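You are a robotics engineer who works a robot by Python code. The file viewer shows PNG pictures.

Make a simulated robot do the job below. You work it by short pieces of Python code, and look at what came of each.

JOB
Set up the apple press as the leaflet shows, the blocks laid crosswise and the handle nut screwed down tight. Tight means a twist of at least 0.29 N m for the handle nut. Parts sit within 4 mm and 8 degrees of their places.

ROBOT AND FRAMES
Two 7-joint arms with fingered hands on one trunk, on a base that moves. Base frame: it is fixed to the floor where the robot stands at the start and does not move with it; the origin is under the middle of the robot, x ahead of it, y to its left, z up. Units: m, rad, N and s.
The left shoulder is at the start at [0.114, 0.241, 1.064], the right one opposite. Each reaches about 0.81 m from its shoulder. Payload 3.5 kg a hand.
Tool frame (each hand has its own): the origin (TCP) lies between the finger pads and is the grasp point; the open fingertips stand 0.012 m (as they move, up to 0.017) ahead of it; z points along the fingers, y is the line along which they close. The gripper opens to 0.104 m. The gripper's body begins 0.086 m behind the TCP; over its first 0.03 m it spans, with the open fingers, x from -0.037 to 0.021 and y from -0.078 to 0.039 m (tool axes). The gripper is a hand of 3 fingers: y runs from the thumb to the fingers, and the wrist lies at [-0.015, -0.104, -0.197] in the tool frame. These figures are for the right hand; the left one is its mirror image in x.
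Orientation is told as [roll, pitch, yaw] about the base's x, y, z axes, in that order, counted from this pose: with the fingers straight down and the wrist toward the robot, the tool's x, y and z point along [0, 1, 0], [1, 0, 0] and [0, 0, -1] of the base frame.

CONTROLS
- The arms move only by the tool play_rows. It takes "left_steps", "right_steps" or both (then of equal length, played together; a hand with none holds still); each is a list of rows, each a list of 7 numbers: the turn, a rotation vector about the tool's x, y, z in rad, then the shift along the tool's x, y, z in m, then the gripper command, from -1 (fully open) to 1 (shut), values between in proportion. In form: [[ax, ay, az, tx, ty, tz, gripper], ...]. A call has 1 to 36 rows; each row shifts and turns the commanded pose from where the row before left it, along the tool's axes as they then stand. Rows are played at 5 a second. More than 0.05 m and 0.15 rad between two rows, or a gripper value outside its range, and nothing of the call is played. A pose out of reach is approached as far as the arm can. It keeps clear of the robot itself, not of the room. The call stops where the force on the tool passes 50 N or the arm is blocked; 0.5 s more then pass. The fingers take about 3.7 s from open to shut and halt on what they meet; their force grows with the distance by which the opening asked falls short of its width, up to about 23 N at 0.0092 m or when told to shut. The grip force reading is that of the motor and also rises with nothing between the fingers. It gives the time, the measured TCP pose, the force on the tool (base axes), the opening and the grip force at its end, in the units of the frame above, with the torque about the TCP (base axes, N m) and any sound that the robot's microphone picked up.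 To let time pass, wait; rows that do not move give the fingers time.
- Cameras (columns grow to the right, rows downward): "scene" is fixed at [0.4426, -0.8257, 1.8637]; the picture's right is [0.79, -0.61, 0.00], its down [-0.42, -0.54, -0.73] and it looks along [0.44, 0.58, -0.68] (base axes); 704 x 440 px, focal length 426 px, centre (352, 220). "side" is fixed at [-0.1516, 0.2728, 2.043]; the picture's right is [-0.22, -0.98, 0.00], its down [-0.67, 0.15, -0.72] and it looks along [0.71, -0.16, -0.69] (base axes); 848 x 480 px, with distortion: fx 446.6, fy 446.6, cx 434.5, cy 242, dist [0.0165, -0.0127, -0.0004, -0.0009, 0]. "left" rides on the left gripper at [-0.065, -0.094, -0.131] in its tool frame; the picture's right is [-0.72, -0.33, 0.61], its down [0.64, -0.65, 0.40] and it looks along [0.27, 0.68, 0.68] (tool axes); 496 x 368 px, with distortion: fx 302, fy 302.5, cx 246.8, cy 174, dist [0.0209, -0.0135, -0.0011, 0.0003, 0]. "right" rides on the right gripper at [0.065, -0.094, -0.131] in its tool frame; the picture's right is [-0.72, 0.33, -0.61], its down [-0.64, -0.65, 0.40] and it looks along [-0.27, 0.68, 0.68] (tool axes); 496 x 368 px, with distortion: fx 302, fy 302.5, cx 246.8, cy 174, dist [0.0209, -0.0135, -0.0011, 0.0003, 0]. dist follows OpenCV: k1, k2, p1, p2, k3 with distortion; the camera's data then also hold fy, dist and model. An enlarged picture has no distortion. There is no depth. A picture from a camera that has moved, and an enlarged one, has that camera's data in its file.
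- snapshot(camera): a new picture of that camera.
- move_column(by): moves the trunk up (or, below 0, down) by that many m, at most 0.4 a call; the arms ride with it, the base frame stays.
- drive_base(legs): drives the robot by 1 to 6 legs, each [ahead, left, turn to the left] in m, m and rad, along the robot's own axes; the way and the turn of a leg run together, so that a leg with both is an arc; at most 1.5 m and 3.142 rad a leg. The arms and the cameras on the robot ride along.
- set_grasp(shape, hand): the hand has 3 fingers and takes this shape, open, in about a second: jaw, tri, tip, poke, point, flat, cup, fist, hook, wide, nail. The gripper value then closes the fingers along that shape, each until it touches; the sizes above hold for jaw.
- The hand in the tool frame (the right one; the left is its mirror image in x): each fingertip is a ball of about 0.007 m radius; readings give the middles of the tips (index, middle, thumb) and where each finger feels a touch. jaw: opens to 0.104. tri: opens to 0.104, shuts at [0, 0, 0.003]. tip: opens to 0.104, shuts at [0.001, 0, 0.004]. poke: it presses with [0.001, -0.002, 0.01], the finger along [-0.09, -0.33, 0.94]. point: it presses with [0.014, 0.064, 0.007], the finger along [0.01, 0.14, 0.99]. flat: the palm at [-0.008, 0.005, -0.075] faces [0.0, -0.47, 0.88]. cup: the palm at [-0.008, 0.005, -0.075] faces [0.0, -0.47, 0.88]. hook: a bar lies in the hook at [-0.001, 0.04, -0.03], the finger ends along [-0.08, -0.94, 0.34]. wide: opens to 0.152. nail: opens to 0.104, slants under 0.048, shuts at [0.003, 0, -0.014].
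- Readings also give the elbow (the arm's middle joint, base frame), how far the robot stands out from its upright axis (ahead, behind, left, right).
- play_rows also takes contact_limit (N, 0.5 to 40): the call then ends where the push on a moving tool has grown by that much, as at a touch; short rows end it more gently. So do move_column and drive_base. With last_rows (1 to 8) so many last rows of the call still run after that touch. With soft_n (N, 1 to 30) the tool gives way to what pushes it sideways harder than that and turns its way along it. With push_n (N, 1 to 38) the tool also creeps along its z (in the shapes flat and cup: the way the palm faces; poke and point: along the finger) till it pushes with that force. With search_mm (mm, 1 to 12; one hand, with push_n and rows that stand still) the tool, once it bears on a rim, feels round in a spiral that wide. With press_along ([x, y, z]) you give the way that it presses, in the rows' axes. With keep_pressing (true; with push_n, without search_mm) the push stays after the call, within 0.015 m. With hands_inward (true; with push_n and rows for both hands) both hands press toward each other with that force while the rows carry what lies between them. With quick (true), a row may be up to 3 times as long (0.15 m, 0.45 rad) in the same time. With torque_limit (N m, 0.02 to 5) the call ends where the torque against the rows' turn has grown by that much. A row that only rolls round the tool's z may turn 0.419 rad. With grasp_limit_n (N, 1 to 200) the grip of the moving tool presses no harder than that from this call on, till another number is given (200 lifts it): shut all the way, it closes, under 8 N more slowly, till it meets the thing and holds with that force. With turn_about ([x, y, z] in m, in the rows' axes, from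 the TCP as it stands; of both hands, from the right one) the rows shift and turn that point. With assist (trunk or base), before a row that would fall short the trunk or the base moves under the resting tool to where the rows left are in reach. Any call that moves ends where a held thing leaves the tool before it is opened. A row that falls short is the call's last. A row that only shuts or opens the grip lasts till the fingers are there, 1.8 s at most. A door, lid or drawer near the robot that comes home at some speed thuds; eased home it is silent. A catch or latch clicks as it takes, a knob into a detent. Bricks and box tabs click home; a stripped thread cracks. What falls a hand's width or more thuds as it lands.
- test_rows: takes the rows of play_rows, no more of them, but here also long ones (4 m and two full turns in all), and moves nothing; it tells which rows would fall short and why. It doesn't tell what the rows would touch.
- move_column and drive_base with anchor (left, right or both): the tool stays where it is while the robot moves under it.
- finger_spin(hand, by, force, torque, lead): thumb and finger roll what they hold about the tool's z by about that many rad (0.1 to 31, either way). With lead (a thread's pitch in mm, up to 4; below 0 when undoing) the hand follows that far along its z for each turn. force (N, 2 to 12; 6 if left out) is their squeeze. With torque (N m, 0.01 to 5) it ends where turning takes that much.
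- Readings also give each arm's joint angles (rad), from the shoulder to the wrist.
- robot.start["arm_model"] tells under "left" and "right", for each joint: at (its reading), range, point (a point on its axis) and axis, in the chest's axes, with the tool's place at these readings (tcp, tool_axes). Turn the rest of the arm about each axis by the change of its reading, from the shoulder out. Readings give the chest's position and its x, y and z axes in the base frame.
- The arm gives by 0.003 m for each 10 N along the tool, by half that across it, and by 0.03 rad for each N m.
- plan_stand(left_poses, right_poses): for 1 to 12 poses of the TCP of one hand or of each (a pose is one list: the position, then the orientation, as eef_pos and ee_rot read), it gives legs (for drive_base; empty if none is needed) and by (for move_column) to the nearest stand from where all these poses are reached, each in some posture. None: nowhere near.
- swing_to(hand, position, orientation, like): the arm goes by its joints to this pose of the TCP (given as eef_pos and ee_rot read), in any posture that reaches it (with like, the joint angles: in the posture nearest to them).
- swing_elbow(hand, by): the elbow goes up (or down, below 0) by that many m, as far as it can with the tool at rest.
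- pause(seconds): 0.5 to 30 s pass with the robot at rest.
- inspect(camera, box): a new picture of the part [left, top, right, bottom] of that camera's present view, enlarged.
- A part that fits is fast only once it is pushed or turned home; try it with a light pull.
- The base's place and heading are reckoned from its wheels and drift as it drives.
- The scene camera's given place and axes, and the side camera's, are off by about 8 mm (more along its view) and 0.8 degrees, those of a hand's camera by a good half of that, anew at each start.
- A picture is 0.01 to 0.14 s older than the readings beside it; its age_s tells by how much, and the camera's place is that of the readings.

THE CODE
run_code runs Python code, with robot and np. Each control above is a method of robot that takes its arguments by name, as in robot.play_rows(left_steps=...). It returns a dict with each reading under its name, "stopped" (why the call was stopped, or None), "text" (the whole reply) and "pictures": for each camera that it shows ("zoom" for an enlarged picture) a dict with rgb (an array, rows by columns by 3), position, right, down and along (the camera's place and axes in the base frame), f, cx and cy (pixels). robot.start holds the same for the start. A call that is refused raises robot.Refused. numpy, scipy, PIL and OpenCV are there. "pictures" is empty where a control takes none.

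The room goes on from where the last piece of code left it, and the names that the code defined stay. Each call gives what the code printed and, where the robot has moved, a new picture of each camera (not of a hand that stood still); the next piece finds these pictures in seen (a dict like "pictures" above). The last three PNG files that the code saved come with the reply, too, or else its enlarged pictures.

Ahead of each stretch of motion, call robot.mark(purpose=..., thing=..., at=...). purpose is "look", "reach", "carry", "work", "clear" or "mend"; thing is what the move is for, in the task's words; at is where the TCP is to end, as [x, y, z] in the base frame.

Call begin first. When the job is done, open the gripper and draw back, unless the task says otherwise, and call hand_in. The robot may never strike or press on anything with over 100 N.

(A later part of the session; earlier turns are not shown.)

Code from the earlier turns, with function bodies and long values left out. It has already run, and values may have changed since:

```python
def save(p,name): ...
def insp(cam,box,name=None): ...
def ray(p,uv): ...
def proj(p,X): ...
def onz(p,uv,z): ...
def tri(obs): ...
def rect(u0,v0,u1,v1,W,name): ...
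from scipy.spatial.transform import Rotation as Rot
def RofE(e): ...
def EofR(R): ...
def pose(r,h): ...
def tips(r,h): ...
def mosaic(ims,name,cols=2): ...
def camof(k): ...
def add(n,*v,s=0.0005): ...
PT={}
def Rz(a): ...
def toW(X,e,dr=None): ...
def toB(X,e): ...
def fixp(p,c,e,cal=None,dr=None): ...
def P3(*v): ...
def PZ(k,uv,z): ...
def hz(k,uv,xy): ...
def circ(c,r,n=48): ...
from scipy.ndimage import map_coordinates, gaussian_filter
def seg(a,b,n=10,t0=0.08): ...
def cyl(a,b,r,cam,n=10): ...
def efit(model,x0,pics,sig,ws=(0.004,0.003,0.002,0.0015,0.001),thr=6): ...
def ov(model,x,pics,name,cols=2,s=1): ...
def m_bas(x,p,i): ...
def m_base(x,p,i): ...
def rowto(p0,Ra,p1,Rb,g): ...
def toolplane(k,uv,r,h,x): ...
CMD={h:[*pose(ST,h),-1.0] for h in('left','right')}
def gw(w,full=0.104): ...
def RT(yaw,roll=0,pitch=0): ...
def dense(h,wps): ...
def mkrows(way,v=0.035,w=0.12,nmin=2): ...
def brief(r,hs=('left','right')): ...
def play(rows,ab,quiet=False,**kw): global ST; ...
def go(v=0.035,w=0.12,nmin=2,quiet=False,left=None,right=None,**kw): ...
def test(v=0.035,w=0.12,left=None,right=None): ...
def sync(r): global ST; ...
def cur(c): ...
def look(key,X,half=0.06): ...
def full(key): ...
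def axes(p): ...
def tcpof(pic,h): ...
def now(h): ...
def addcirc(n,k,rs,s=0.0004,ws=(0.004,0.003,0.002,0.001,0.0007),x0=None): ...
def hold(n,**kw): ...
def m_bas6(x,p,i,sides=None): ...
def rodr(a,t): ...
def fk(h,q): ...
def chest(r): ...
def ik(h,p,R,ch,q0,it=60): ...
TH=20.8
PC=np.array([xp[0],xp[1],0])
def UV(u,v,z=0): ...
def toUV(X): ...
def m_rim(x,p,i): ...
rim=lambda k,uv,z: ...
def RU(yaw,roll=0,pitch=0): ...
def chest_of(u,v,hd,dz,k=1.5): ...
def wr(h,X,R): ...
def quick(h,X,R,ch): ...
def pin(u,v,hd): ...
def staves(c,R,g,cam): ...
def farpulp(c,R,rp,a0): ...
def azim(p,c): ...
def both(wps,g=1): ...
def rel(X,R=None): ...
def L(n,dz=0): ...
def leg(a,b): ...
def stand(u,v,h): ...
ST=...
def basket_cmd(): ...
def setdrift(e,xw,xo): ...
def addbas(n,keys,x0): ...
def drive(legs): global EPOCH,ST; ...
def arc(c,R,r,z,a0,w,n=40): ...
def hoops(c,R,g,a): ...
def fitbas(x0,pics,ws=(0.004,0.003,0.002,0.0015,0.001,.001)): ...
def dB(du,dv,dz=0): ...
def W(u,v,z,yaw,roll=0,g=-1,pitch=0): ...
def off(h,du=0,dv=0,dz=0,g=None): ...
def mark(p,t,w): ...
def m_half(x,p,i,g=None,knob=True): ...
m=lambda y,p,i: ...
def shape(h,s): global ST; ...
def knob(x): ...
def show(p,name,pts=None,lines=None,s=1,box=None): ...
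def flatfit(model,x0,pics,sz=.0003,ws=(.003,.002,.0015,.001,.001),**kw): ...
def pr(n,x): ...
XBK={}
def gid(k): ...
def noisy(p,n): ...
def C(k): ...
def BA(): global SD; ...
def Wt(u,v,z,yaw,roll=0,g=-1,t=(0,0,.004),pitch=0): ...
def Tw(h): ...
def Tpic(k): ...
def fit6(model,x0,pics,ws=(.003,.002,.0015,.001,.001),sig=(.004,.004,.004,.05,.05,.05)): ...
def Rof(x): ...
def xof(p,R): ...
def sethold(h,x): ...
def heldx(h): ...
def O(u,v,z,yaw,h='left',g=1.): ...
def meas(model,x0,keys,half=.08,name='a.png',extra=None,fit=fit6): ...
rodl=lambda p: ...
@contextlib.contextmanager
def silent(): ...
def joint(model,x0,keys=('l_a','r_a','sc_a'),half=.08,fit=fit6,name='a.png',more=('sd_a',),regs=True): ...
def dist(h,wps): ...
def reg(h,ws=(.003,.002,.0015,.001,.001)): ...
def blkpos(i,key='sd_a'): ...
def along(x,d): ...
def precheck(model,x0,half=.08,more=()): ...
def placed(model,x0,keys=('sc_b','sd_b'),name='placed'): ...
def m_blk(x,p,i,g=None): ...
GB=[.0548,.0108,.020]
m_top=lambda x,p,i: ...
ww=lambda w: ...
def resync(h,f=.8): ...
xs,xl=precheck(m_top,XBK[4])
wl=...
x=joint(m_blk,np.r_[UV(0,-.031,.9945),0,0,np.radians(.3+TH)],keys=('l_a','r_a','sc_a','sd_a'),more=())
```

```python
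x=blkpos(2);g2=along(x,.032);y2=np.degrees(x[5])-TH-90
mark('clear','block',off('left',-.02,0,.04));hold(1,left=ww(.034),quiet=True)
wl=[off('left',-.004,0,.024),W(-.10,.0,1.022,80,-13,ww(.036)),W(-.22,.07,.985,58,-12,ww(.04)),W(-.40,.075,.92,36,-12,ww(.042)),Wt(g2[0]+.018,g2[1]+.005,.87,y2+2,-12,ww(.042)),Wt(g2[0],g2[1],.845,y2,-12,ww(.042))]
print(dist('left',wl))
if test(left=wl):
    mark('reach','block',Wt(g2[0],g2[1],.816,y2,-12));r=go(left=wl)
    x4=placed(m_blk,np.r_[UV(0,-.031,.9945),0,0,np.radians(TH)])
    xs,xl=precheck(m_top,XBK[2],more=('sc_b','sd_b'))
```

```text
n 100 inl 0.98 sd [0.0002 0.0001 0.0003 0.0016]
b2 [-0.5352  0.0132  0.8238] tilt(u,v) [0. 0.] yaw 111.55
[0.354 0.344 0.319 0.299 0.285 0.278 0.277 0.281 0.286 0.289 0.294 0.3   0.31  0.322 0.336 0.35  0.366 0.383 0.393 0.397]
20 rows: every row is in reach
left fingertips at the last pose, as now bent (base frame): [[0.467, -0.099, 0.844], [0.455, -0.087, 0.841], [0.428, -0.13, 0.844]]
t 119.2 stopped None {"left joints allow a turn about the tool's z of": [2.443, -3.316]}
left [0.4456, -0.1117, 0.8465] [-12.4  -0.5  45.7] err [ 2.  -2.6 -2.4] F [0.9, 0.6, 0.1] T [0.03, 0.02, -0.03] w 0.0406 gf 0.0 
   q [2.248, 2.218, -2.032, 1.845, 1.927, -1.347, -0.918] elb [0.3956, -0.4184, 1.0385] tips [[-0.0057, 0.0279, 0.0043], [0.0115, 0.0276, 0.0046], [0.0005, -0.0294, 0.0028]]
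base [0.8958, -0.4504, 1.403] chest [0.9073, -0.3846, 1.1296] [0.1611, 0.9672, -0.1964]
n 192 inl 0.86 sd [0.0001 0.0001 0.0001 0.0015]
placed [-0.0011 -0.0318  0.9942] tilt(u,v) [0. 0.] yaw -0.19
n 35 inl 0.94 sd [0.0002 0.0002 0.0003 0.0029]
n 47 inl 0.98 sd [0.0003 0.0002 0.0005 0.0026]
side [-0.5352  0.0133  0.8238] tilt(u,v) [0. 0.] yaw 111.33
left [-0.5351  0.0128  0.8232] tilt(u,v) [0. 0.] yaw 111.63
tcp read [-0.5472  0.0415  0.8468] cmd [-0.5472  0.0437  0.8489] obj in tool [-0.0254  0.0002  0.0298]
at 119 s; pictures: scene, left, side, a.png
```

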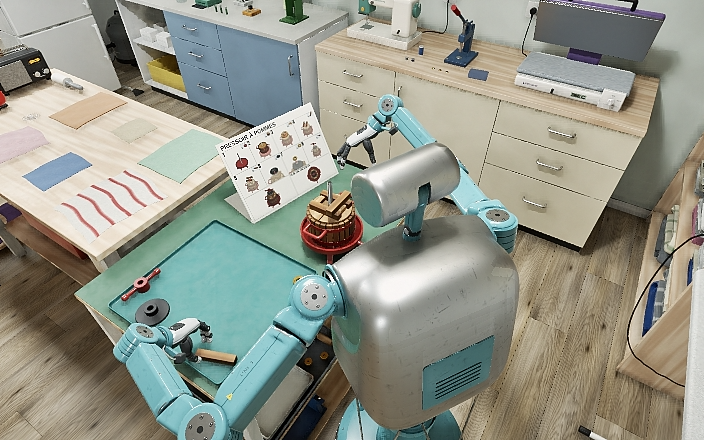

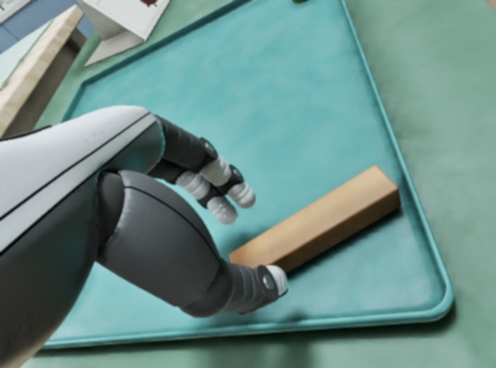

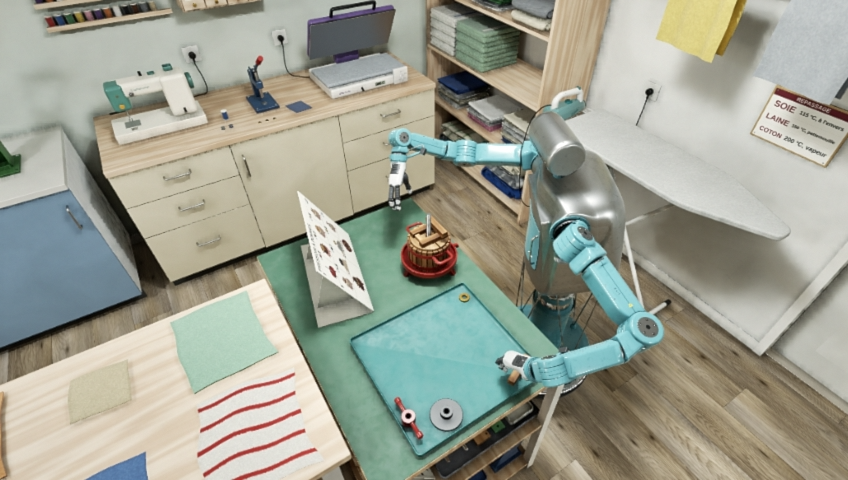

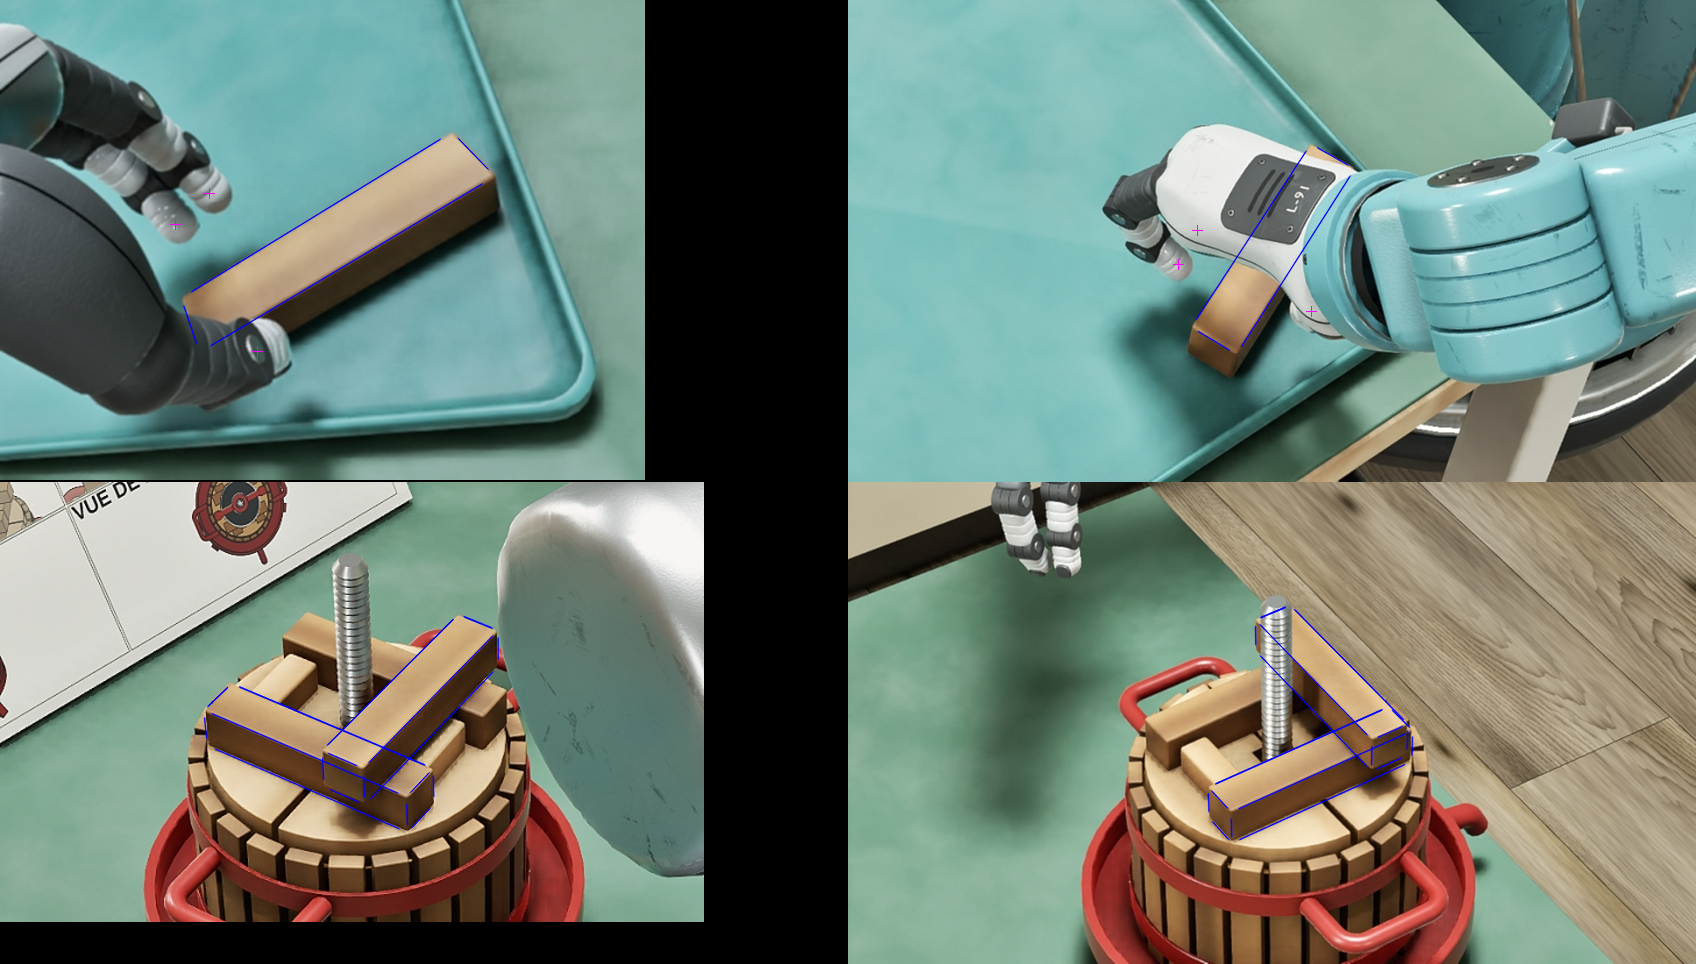

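```python
resync('left')
r=go(v=.012,left=[off('left',-.0003,.001,-.009,ww(.039)),off('left',-.0003,.001,-.0258,ww(.034))],quiet=True)
r=hold(1,left=1.0)
xs,xl=precheck(m_top,XBK[2]);sethold('left',xs)
wl=[off('left',.003,.004,.025),O(-.40,.075,.92,128),O(-.23,.095,.995,157),O(-.10,.052,1.012,177),O(-.04,.036,1.011,180),O(0,.033,1.006,180)]
print(dist('left',wl))
if len([t for t in r.get('left_touch',[]) if t])==3 and r['left_grip_width']>.013 and test(left=wl):
    mark('carry','block',O(0,.031,.9945,180));r=go(left=wl)
    x=joint(m_blk,heldx('left'),keys=('l_a','r_a','sd_a','sc_a'),more=());pr('cmd',heldx('left'))
```

```text
t 121.9 stopped None {'left_mean force': [-0.06, 0.18, 0.23], 'left_touch': [[-0.0051, 0.0085, 0.0041], [0.0116, 0.0088, 0.0046], [0.0002, -0.0127, 0.0035]], 'right_mean force': [-0.16, 0.1, 0.13], "left joints allow a turn about the tool's z of": [2.443, -3.316]}
left [0.4447, -0.1104, 0.8214] [-12.4  -0.1  45.5] err [ 0.6 -0.3  0.1] F [0.2, -0.3, 0.1] T [0.0, 0.02, 0.0] w 0.0179 gf 9.6 
   q [2.257, 2.206, -2.119, 1.812, 1.913, -1.285, -0.963] elb [0.3984, -0.4155, 1.0376] tips [[-0.006, 0.0139, 0.0033], [0.011, 0.0148, 0.0042], [0.0008, -0.019, 0.0031]]
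base [0.8958, -0.4504, 1.403] chest [0.9073, -0.3846, 1.1296] [0.1611, 0.9672, -0.1964]
n 35 inl 0.89 sd [0.0002 0.0002 0.0003 0.0026]
n 45 inl 0.98 sd [0.0003 0.0002 0.0004 0.0032]
side [-0.5352  0.0135  0.8238] tilt(u,v) [0. 0.] yaw 112.76
left [-0.5337  0.0132  0.8214] tilt(u,v) [0. 0.] yaw 112.65
tcp read [-0.5471  0.0432  0.8212] cmd [-0.5472  0.0426  0.8213] obj in tool [-0.0321  0.0011  0.0069]
[0.401 0.396 0.386 0.375 0.364 0.352 0.34  0.329 0.319 0.311 0.302 0.293 0.288 0.291 0.301 0.315 0.335 0.359 0.376 0.384]
20 rows: every row is in reach
left fingertips at the last pose, as now bent (base frame): [[0.92, 0.105, 1.002], [0.904, 0.1, 0.999], [0.927, 0.073, 1.002]]
t 126.3 stopped None {'left_touch': [[-0.0068, 0.0086, 0.0041], [0.0098, 0.0095, 0.0041], [-0.001, -0.0119, 0.0031]], "left joints allow a turn about the tool's z of": [1.396, -1.745]}
left [0.9192, 0.0925, 1.0042] [-12.4   0.4 112.5] err [-1.3  4.8  0.7] F [-0.5, 0.4, -0.5] T [-0.04, 0.01, 0.02] w 0.017 gf 9.8 
   q [2.199, 0.38, -1.833, 1.892, 1.26, -1.489, 2.15] elb [0.6305, -0.0492, 1.2401] tips [[-0.0064, 0.0136, 0.0044], [0.0104, 0.014, 0.0027], [-0.0016, -0.0177, 0.0033]]
base [0.8958, -0.4504, 1.403] chest [0.9073, -0.3847, 1.1299] [0.1611, 0.9673, -0.1961]
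reg left [ 0.5518  2.902  -0.1687] [-0.1749 -0.0569 -0.1612]
reg right [-1.0201  0.5747 -1.0328] [ 0.2202  0.0295 -0.069 ]
n 278 inl 0.87 sd [0.0001 0.0001 0.0001 0.0054 0.0026 0.0016]
joint [0.0009 0.0359 1.0067] tilt(u,v) [-0.04  2.48] yaw -180.92
cmd [0.    0.033 1.006] tilt(u,v) [0. 0.] yaw -180.0
at 126 s; pictures: scene, left, side, a.png
```

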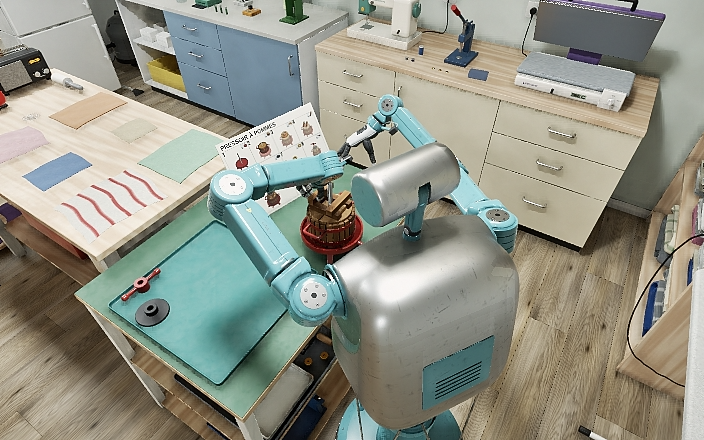

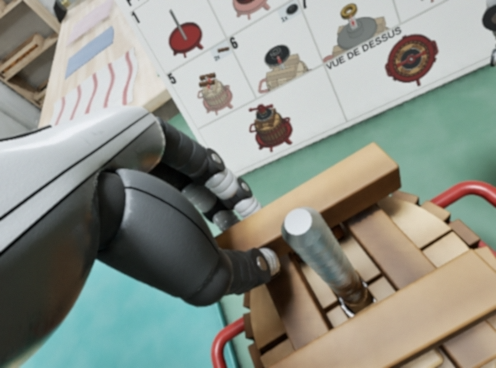

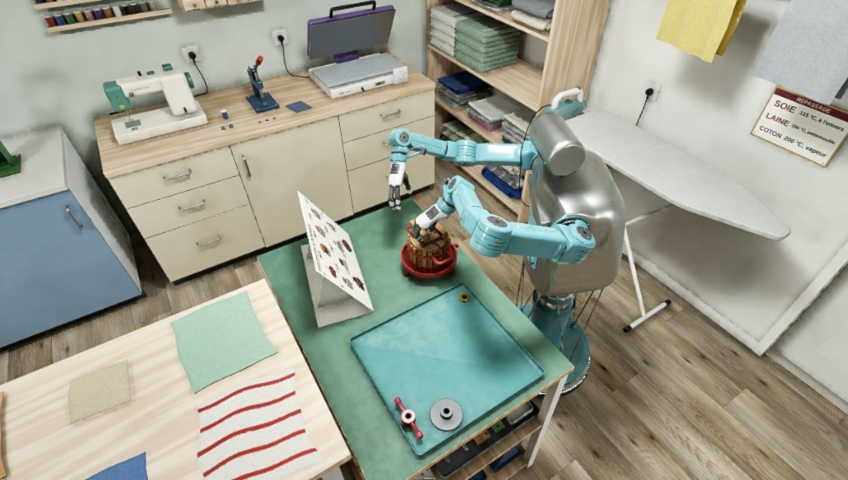

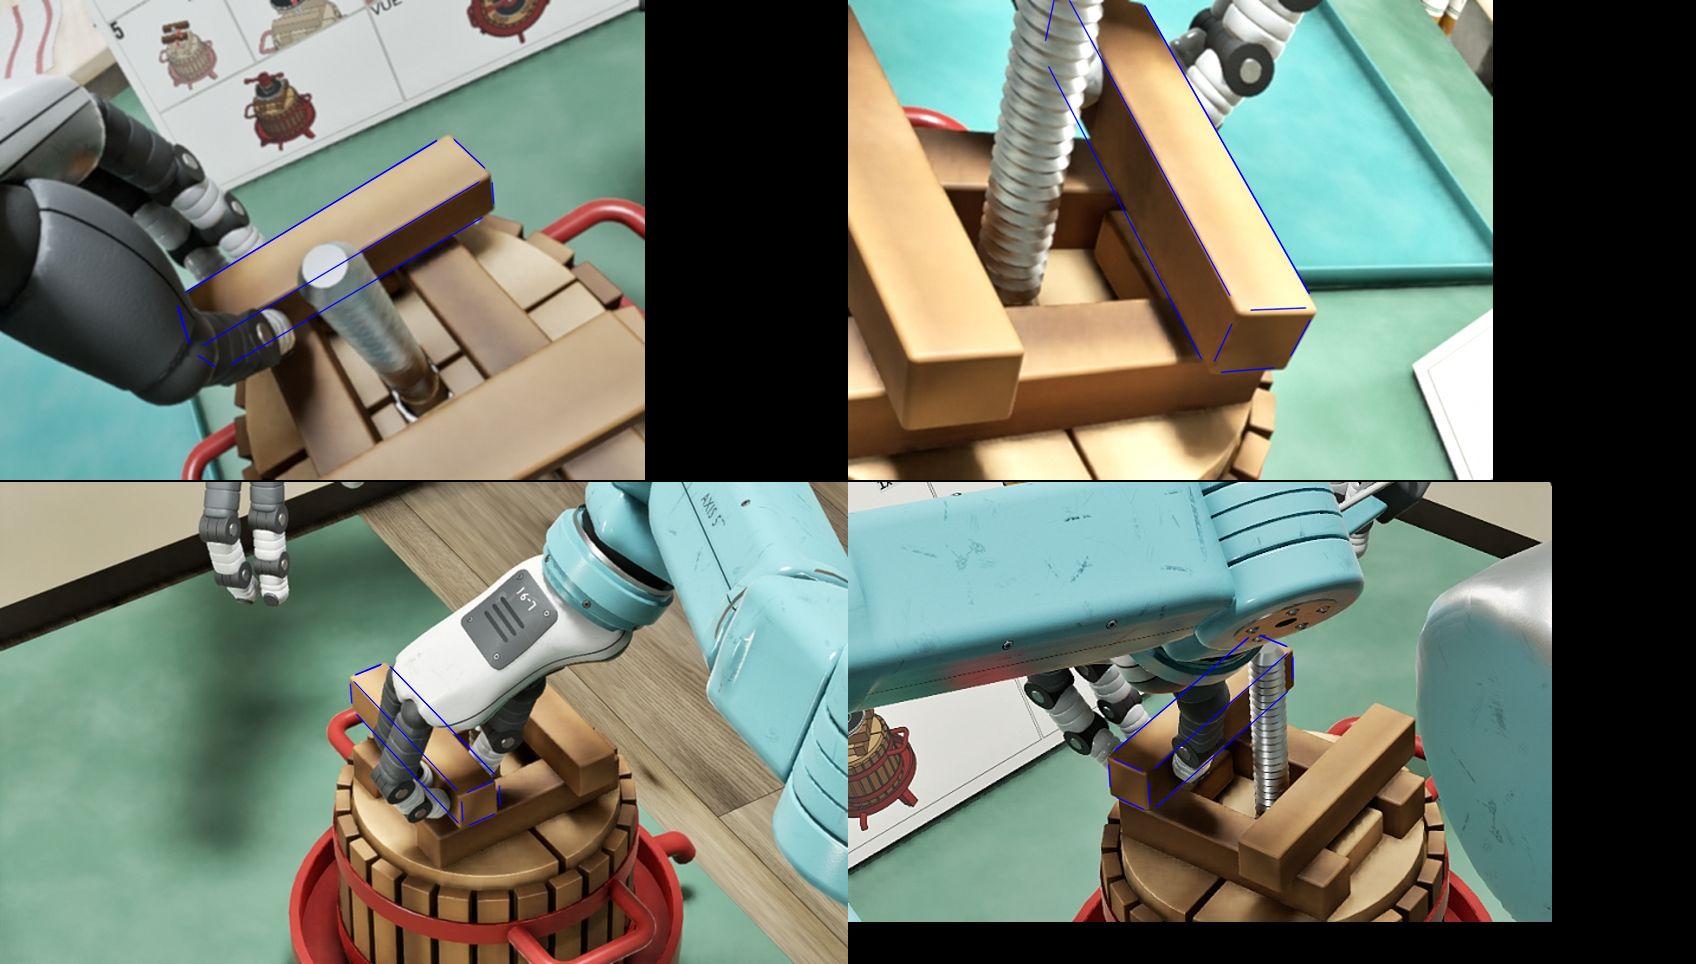

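```python
x[3:5]*=.8;sethold('left',x)
r=go(v=.006,left=[O(.0003,.0312,1.001,180.3),O(.0003,.031,.9915,180.3)],contact_limit=2.5)
x=joint(m_blk,np.r_[UV(0,.031,.9945),0,0,np.radians(180.3+TH)],keys=('l_a','r_a','sc_a','sd_a'),more=())
def ring(x,p,full,near=(),sil=()):
    "turned part: x is the centre of its top face"
    R=Rot.from_rotvec([x[3],x[4],0]).as_matrix();c=np.array(x[:3]);a=azim(p,c)
    o=[arc(c,R,r,z,a,np.pi,int(20+r*900)) for r,z in full]+[arc(c,R,r,z,a+np.pi,1.3,int(10+r*400)) for r,z in near]
    for r,z0,z1 in sil: o+=cyl(c+R@[0,0,z0],c+R@[0,0,z1],r,p['position'],5)
    return o
def m_plate(x,p,i,g=None):
    ri,rh,hh,rp,t=GP if g is None else g;return ring(x,p,[(ri,0),(rh,0),(rp,-hh)],[(rh,-hh),(rp,-hh-t)],[(rh,0,-hh)])
def m_wash(x,p,i,g=None):
    ri,ro,t=GW if g is None else g;return ring(x,p,[(ri,0),(ro,-.0005)],[(ro,-t)])
def m_nut(x,p,i,g=None):
    ri,ro,t,za,ra,rk=GN if g is None else g;o=ring(x,p,[(ri,0),(ro,-.0005)],[(ro,-t)],[(ro,0,-t)]);R=Rof(x);f=lambda a:x[:3]+R@np.array([a,0,-za])
    for s in(1,-1): o+=cyl(f(s*.026),f(s*.047),ra,p['position'],8)+cyl(f(s*.054),f(s*.063),rk,p['position'],4)
    return o
def shapefit(model,x0,g0,keys):
    pics=[C(k) for k in keys];y=efit(lambda y,p,i:model(np.r_[y[:3],0,0,y[3]],p,i,y[4:]),[*x0,*g0],pics,[.002,.002,.001,.03]+[.002]*len(g0),(.003,.002,.001,.001));print(y)
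    x=np.r_[y[:3],0,0,y[3]];return x,y[4:],[show(p,None,None,model(x,p,0,y[4:])) for p in pics[:2]]
XP,GP,i1=shapefit(m_plate,[*PT['plate'],0],[.0095,.0175,.018,.046,.008],['sc_pl','sd_pl'])
XS,GW,i2=shapefit(m_wash,[*PT['washer'],0],[.0095,.019,.007],['sc_half','r3','sd_bas','l1'])
XN,GN,i3=shapefit(m_nut,[*PT['nut'],np.radians(TH)],[.0095,.02,.03,.0095,.006,.009],['sc_pl','sd_pl','l3'])
mosaic(i1+i2+i3,'b.png');pr('P',XP);pr('S',XS);pr('N',XN)
```

```text
t 128.1 stopped stopped in row 5 (left hand): the force on the tool changed by as much as was asked; the commanded pose now lies on the row's line, as far along as the tool got {'left_touch': [[-0.0063, 0.009, 0.0048], [0.0106, 0.0099, 0.0045], [-0.0011, -0.0132, 0.0032]], "left joints allow a turn about the tool's z of": [1.396, -1.745], 'stopped in row 5 (left hand)': "the force on the tool changed by as much as was asked; the commanded pose now lies on the row's line, as far along as the tool got"}
left [0.9222, 0.0843, 0.9922] [-14.    0.2 113.6] err [-0.2  1.9  5. ] F [0.1, 1.3, 0.3] T [0.04, -0.01, 0.0] w 0.017 gf 10.1 
   q [2.176, 0.384, -1.84, 1.941, 1.216, -1.494, 2.238] elb [0.6294, -0.0429, 1.2348] tips [[-0.0064, 0.0136, 0.0044], [0.0104, 0.014, 0.0027], [-0.0016, -0.0177, 0.0033]]
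base [0.8958, -0.4504, 1.403] chest [0.9073, -0.3848, 1.1299] [0.1611, 0.9673, -0.196]
reg left [ 0.0361  0.5726 -2.4939] [-0.0554  0.0133 -0.1734]
reg right [-1.6107  0.5409 -1.7368] [ 0.0896 -0.0822 -0.0019]
n 314 inl 0.8 sd [0.0001 0.0001 0.0001 0.0051 0.0024 0.0013]
joint [0.0001 0.0305 0.9944] tilt(u,v) [0.39 0.5 ] yaw 179.8
Traceback (most recent call last):
  File "code63", line 21, in <module>
    XP,GP,i1=shapefit(m_plate,[*PT['plate'],0],[.0095,.0175,.018,.046,.008],['sc_pl','sd_pl'])
             ~~~~~~~~^^^^^^^^^^^^^^^^^^^^^^^^^^^^^^^^^^^^^^^^^^^^^^^^^^^^^^^^^^^^^^^^^^^^^^^^^
  File "code63", line 19, in shapefit
    pics=[C(k) for k in keys];y=efit(lambda y,p,i:model(np.r_[y[:3],0,0,y[3]],p,i,y[4:]),[*x0,*g0],pics,[.002,.002,.001,.03]+[.002]*len(g0),(.003,.002,.001,.001));print(y)
                                ~~~~^^^^^^^^^^^^^^^^^^^^^^^^^^^^^^^^^^^^^^^^^^^^^^^^^^^^^^^^^^^^^^^^^^^^^^^^^^^^^^^^^^^^^^^^^^^^^^^^^^^^^^^^^^^^^^^^^^^^^^^^^^^^^^
  File "code13", line 26, in efit
    so=least_squares(res,x,loss='cauchy',f_scale=max(1,w/0.0012),x_scale=sig); x=so.x
  File "code13", line 24, in res
    out.append((((proj(p,np.vstack(model(y,p,i)))-tq)*n).sum(1)/sc/0.0004)[ok])
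                  ~~~~~~~~~~~~~~~~~~~~~~~~~~~~~~~^~~
ValueError: operands could not be broadcast together with shapes (180,2) (179,2)
at 128 s; pictures: scene, left, side, a.png
```

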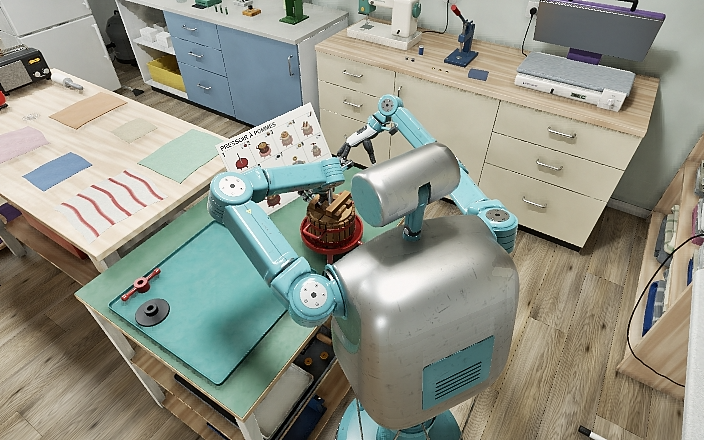

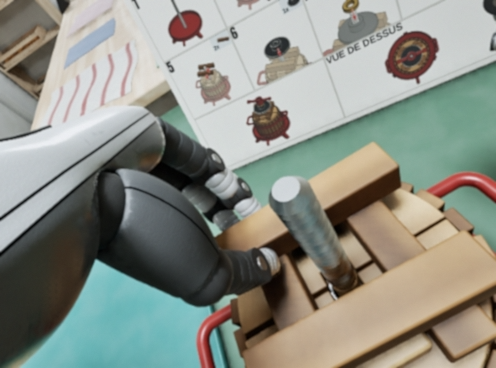

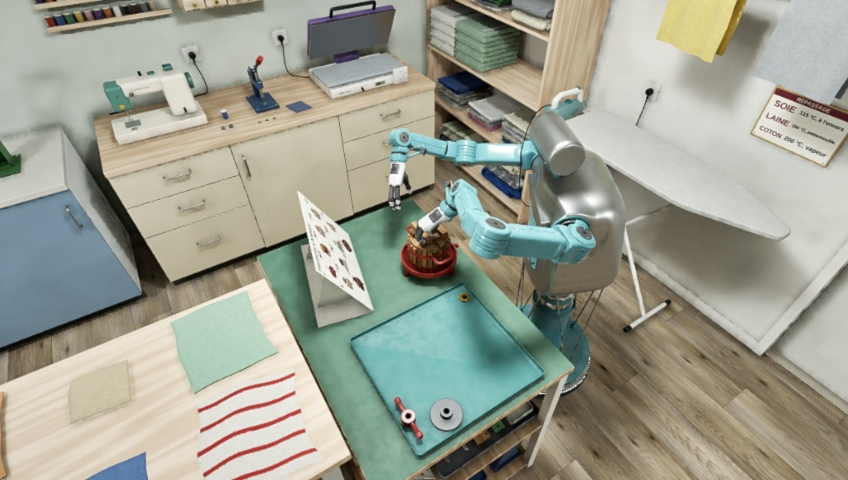

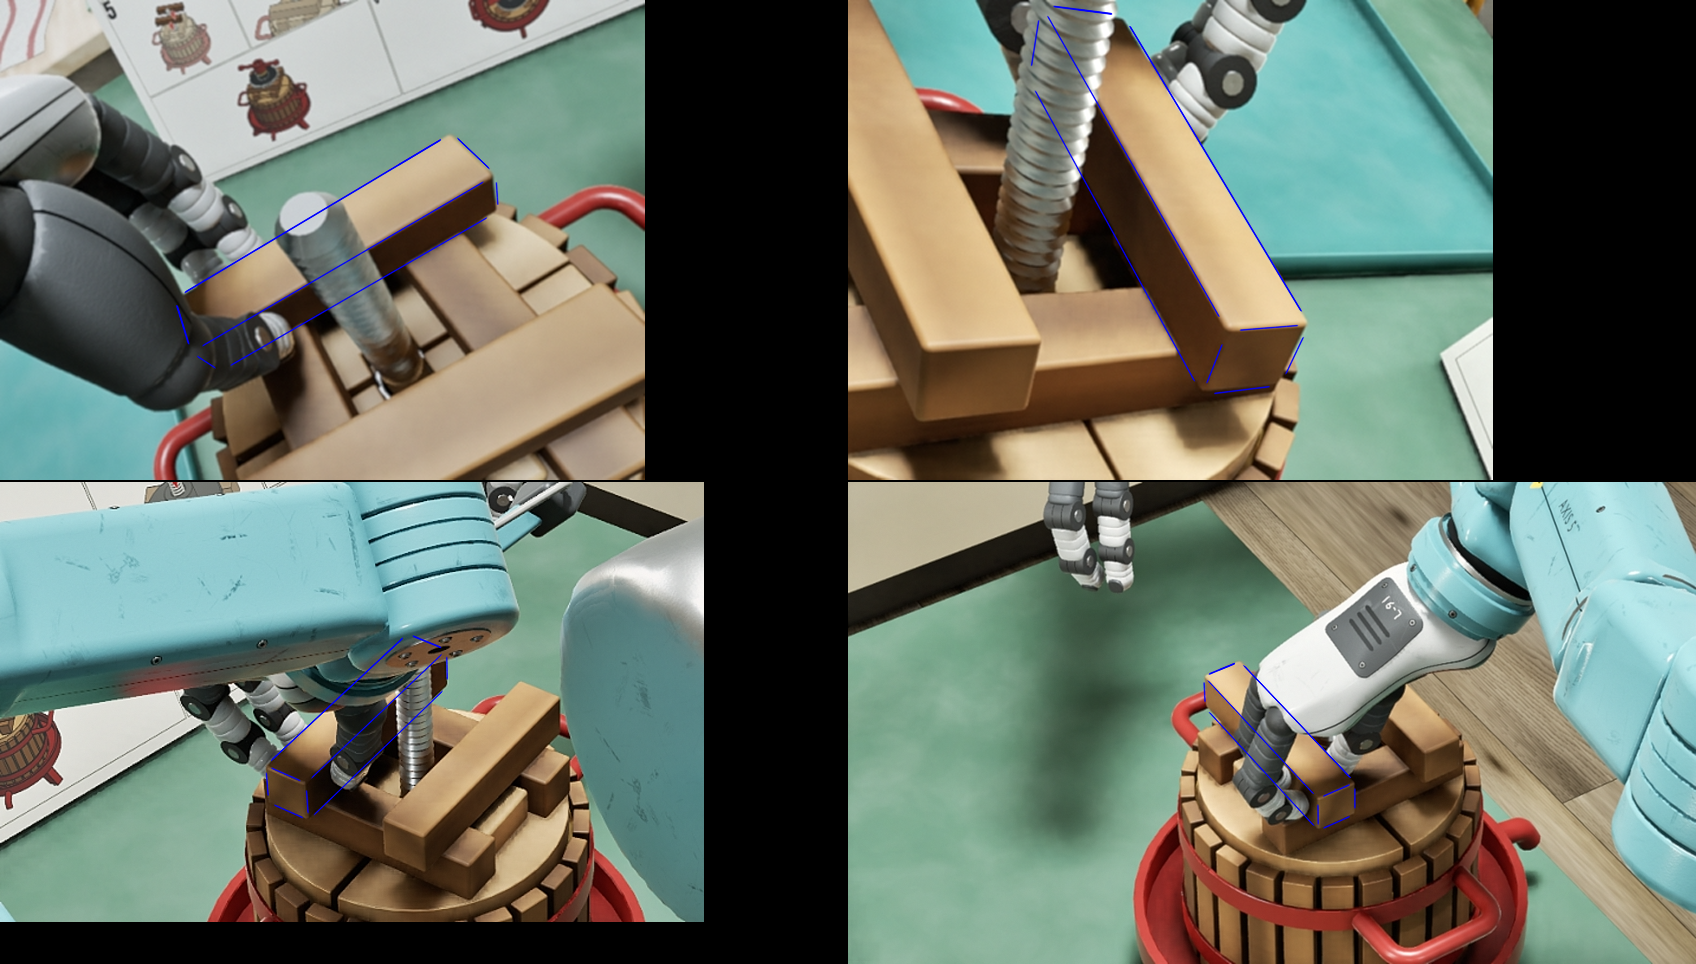

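```python
def ring(x,p,full,near=(),sil=()):
    R=Rot.from_rotvec([x[3],x[4],0]).as_matrix();c=np.array(x[:3]);a=azim(p,c)
    o=[arc(c,R,r,z,a,np.pi,30+12*j) for j,(r,z) in enumerate(full)]+[arc(c,R,r,z,a+np.pi,1.3,18) for r,z in near]
    for r,z0,z1 in sil: o+=cyl(c+R@[0,0,z0],c+R@[0,0,z1],r,p['position'],5)
    return o
XP,GP,i1=shapefit(m_plate,[*PT['plate'],0],[.0095,.0175,.018,.046,.008],['sc_pl','sd_pl'])
XS,GW,i2=shapefit(m_wash,[*PT['washer'],0],[.0095,.019,.007],['sc_half','r3','sd_bas','l1'])
XN,GN,i3=shapefit(m_nut,[*PT['nut'],np.radians(TH)],[.0095,.02,.03,.0095,.006,.009],['sc_pl','sd_pl','l3'])
mosaic(i1+i2+i3,'b.png');pr('P',XP);pr('S',XS);pr('N',XN)
# thread pitch
p=C('sc_rod');zs=np.arange(.96,1.04,.0001);q=proj(p,np.c_[np.full_like(zs,PC[0]-.004),np.full_like(zs,PC[1]-.006),zs]);v=map_coordinates(np.asarray(p['rgb']).mean(2),[q[:,1],q[:,0]],order=1);v-=gaussian_filter(v,40)
ps_=np.arange(.002,.008,.00005);print('pitch',ps_[np.argmax([abs((v*np.exp(2j*np.pi*zs/s)).sum()) for s in ps_])])
print('far rim',toUV(PZ('sd_pl',(200,283),.816)),toUV(PZ('sc_pl',(200,180),.816)))
```

```text
n 302 inl 0.87 sd [0.0001 0.0001 0.0001 0.03   0.0001 0.0001 0.0002 0.0001 0.0003]
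[0.4071 0.109  0.8295 0.     0.0094 0.0177 0.0179 0.0465 0.0086]
n 353 inl 0.8 sd [0.0001 0.0001 0.0001 0.03   0.0001 0.0001 0.0001]
[ 0.8101 -0.0539  0.8107  0.      0.009   0.019   0.0088]
n 404 inl 0.81 sd [0.0001 0.     0.0001 0.001  0.0001 0.0001 0.0002 0.0002 0.     0.0001]
[0.4144 0.2174 0.8334 0.3671 0.0093 0.0197 0.0296 0.0097 0.0059 0.0088]
P [-0.5291  0.2798  0.8295] tilt(u,v) [0. 0.] yaw -20.8
S [-0.2102 -0.0156  0.8107] tilt(u,v) [0. 0.] yaw -20.8
N [-0.4838  0.3785  0.8334] tilt(u,v) [0. 0.] yaw 0.24
pitch 0.004000000000000005
far rim [-0.4707  0.4111  0.816 ] [-0.5296  0.4123  0.816 ]
at 128 s; pictures: b.png
```

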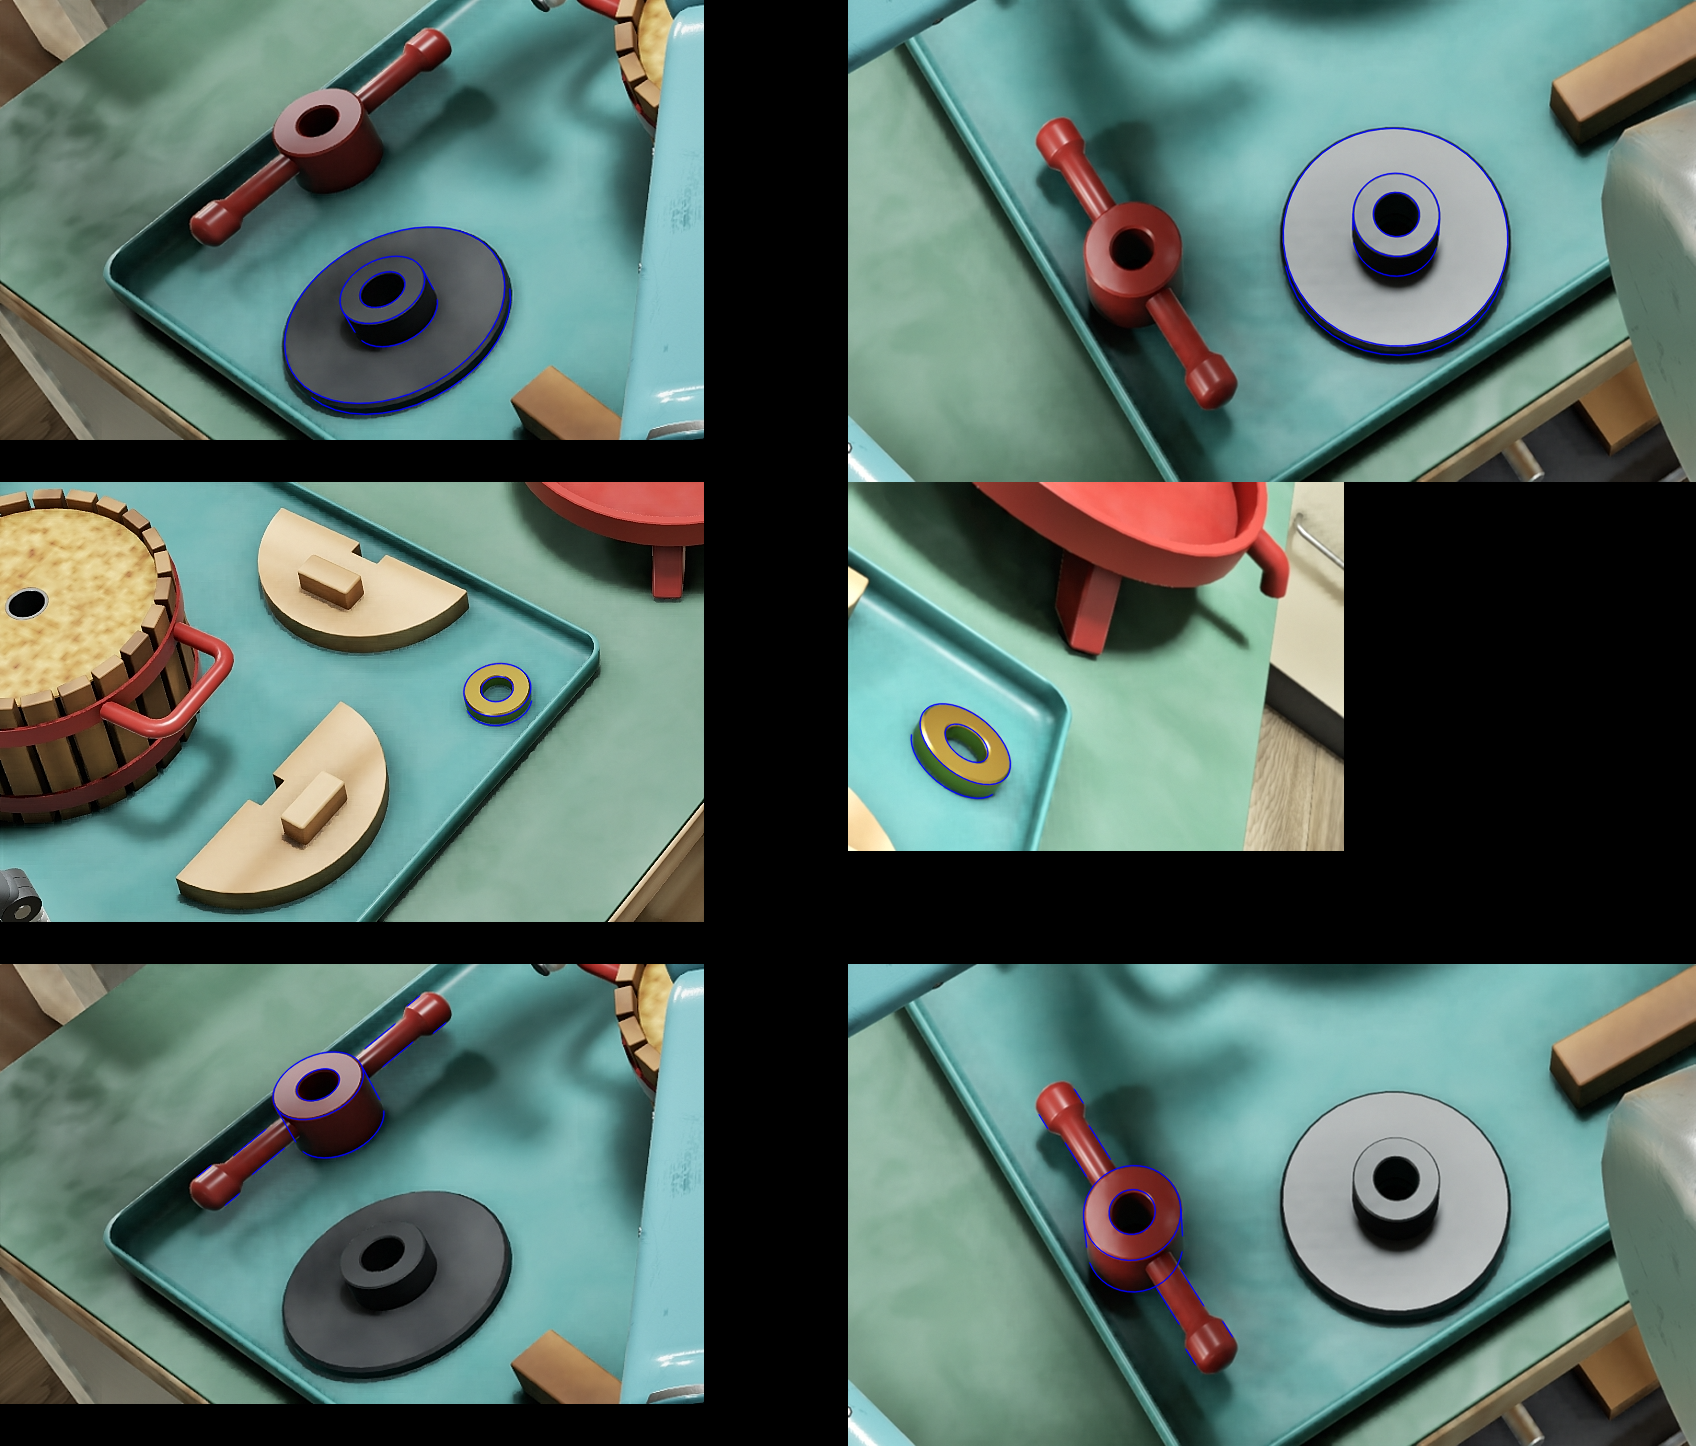

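```python
XP=flatfit(m_plate,XP,[look('sd_a',XP[:3],.07),look('sc_a',XP[:3],.07)]);gp=toUV(XP[:3]);print(gp)
mark('clear','block',off('left',-.02,0,.04));hold(1,left=ww(.033),quiet=True)
tj=(.0018,0,.004)
wl=[off('left',-.004,0,.024),W(-.10,.06,1.02,88,-11,ww(.04)),W(-.32,.18,.945,84,-4,ww(.052)),Wt(gp[0]+.018,gp[1]-.008,.875,80,0,ww(.056),tj),Wt(gp[0],gp[1],.85,80,0,ww(.056),tj)]
print(dist('left',wl))
if test(left=wl):
    mark('reach','pressure plate',Wt(gp[0],gp[1],.8215,80));r=go(left=wl)
    x2=placed(m_blk,np.r_[UV(0,.031,.9945),0,0,np.radians(TH)])
    xs,xl=precheck(m_plate,XP,.06,more=('sc_b','sd_b'))
```

```text
n 324 inl 0.85 sd [0.     0.0001 0.0001 0.05  ]
[-0.5289  0.2797  0.83  ]
[0.377 0.37  0.356 0.344 0.333 0.325 0.32  0.318 0.319 0.322 0.329 0.338 0.349 0.363 0.38  0.398 0.417 0.437 0.449 0.454]
20 rows: every row is in reach
left fingertips at the last pose, as now bent (base frame): [[0.367, 0.137, 0.848], [0.352, 0.133, 0.848], [0.374, 0.089, 0.849]]
t 133.6 stopped None {"left joints allow a turn about the tool's z of": [1.222, -2.269]}
left [0.3681, 0.1138, 0.8509] [  0.    0.1 103.5] err [ 0.4 -1.1 -3.1] F [-0.6, -0.1, 0.4] T [0.0, 0.0, 0.03] w 0.054 gf 0.1 
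   q [1.997, 1.621, -2.035, 1.562, 1.253, -0.742, 0.511] elb [0.3747, -0.2649, 1.1157] tips [[-0.0056, 0.0345, 0.0031], [0.0109, 0.0347, 0.0042], [-0.0002, -0.0346, 0.0032]]
base [0.8958, -0.4504, 1.403] chest [0.9069, -0.3845, 1.13] [0.1611, 0.9671, -0.1971]
n 191 inl 0.85 sd [0.0001 0.0001 0.0001 0.0015]
placed [-0.0001  0.0305  0.9943] tilt(u,v) [0. 0.] yaw -0.11
n 122 inl 0.8 sd [0.0002 0.0001 0.0003 0.05  ]
n 133 inl 0.72 sd [0.0002 0.0002 0.0004 0.05  ]
side [-0.5288  0.2795  0.83  ] tilt(u,v) [0. 0.] yaw -20.8
left [-0.5278  0.28    0.8283] tilt(u,v) [0. 0.] yaw -20.8
tcp read [-0.5276  0.2802  0.8528] cmd [-0.5271  0.2794  0.854 ] obj in tool [ 0.0001 -0.0002  0.0245]
at 134 s; pictures: scene, left, side, a.png
```

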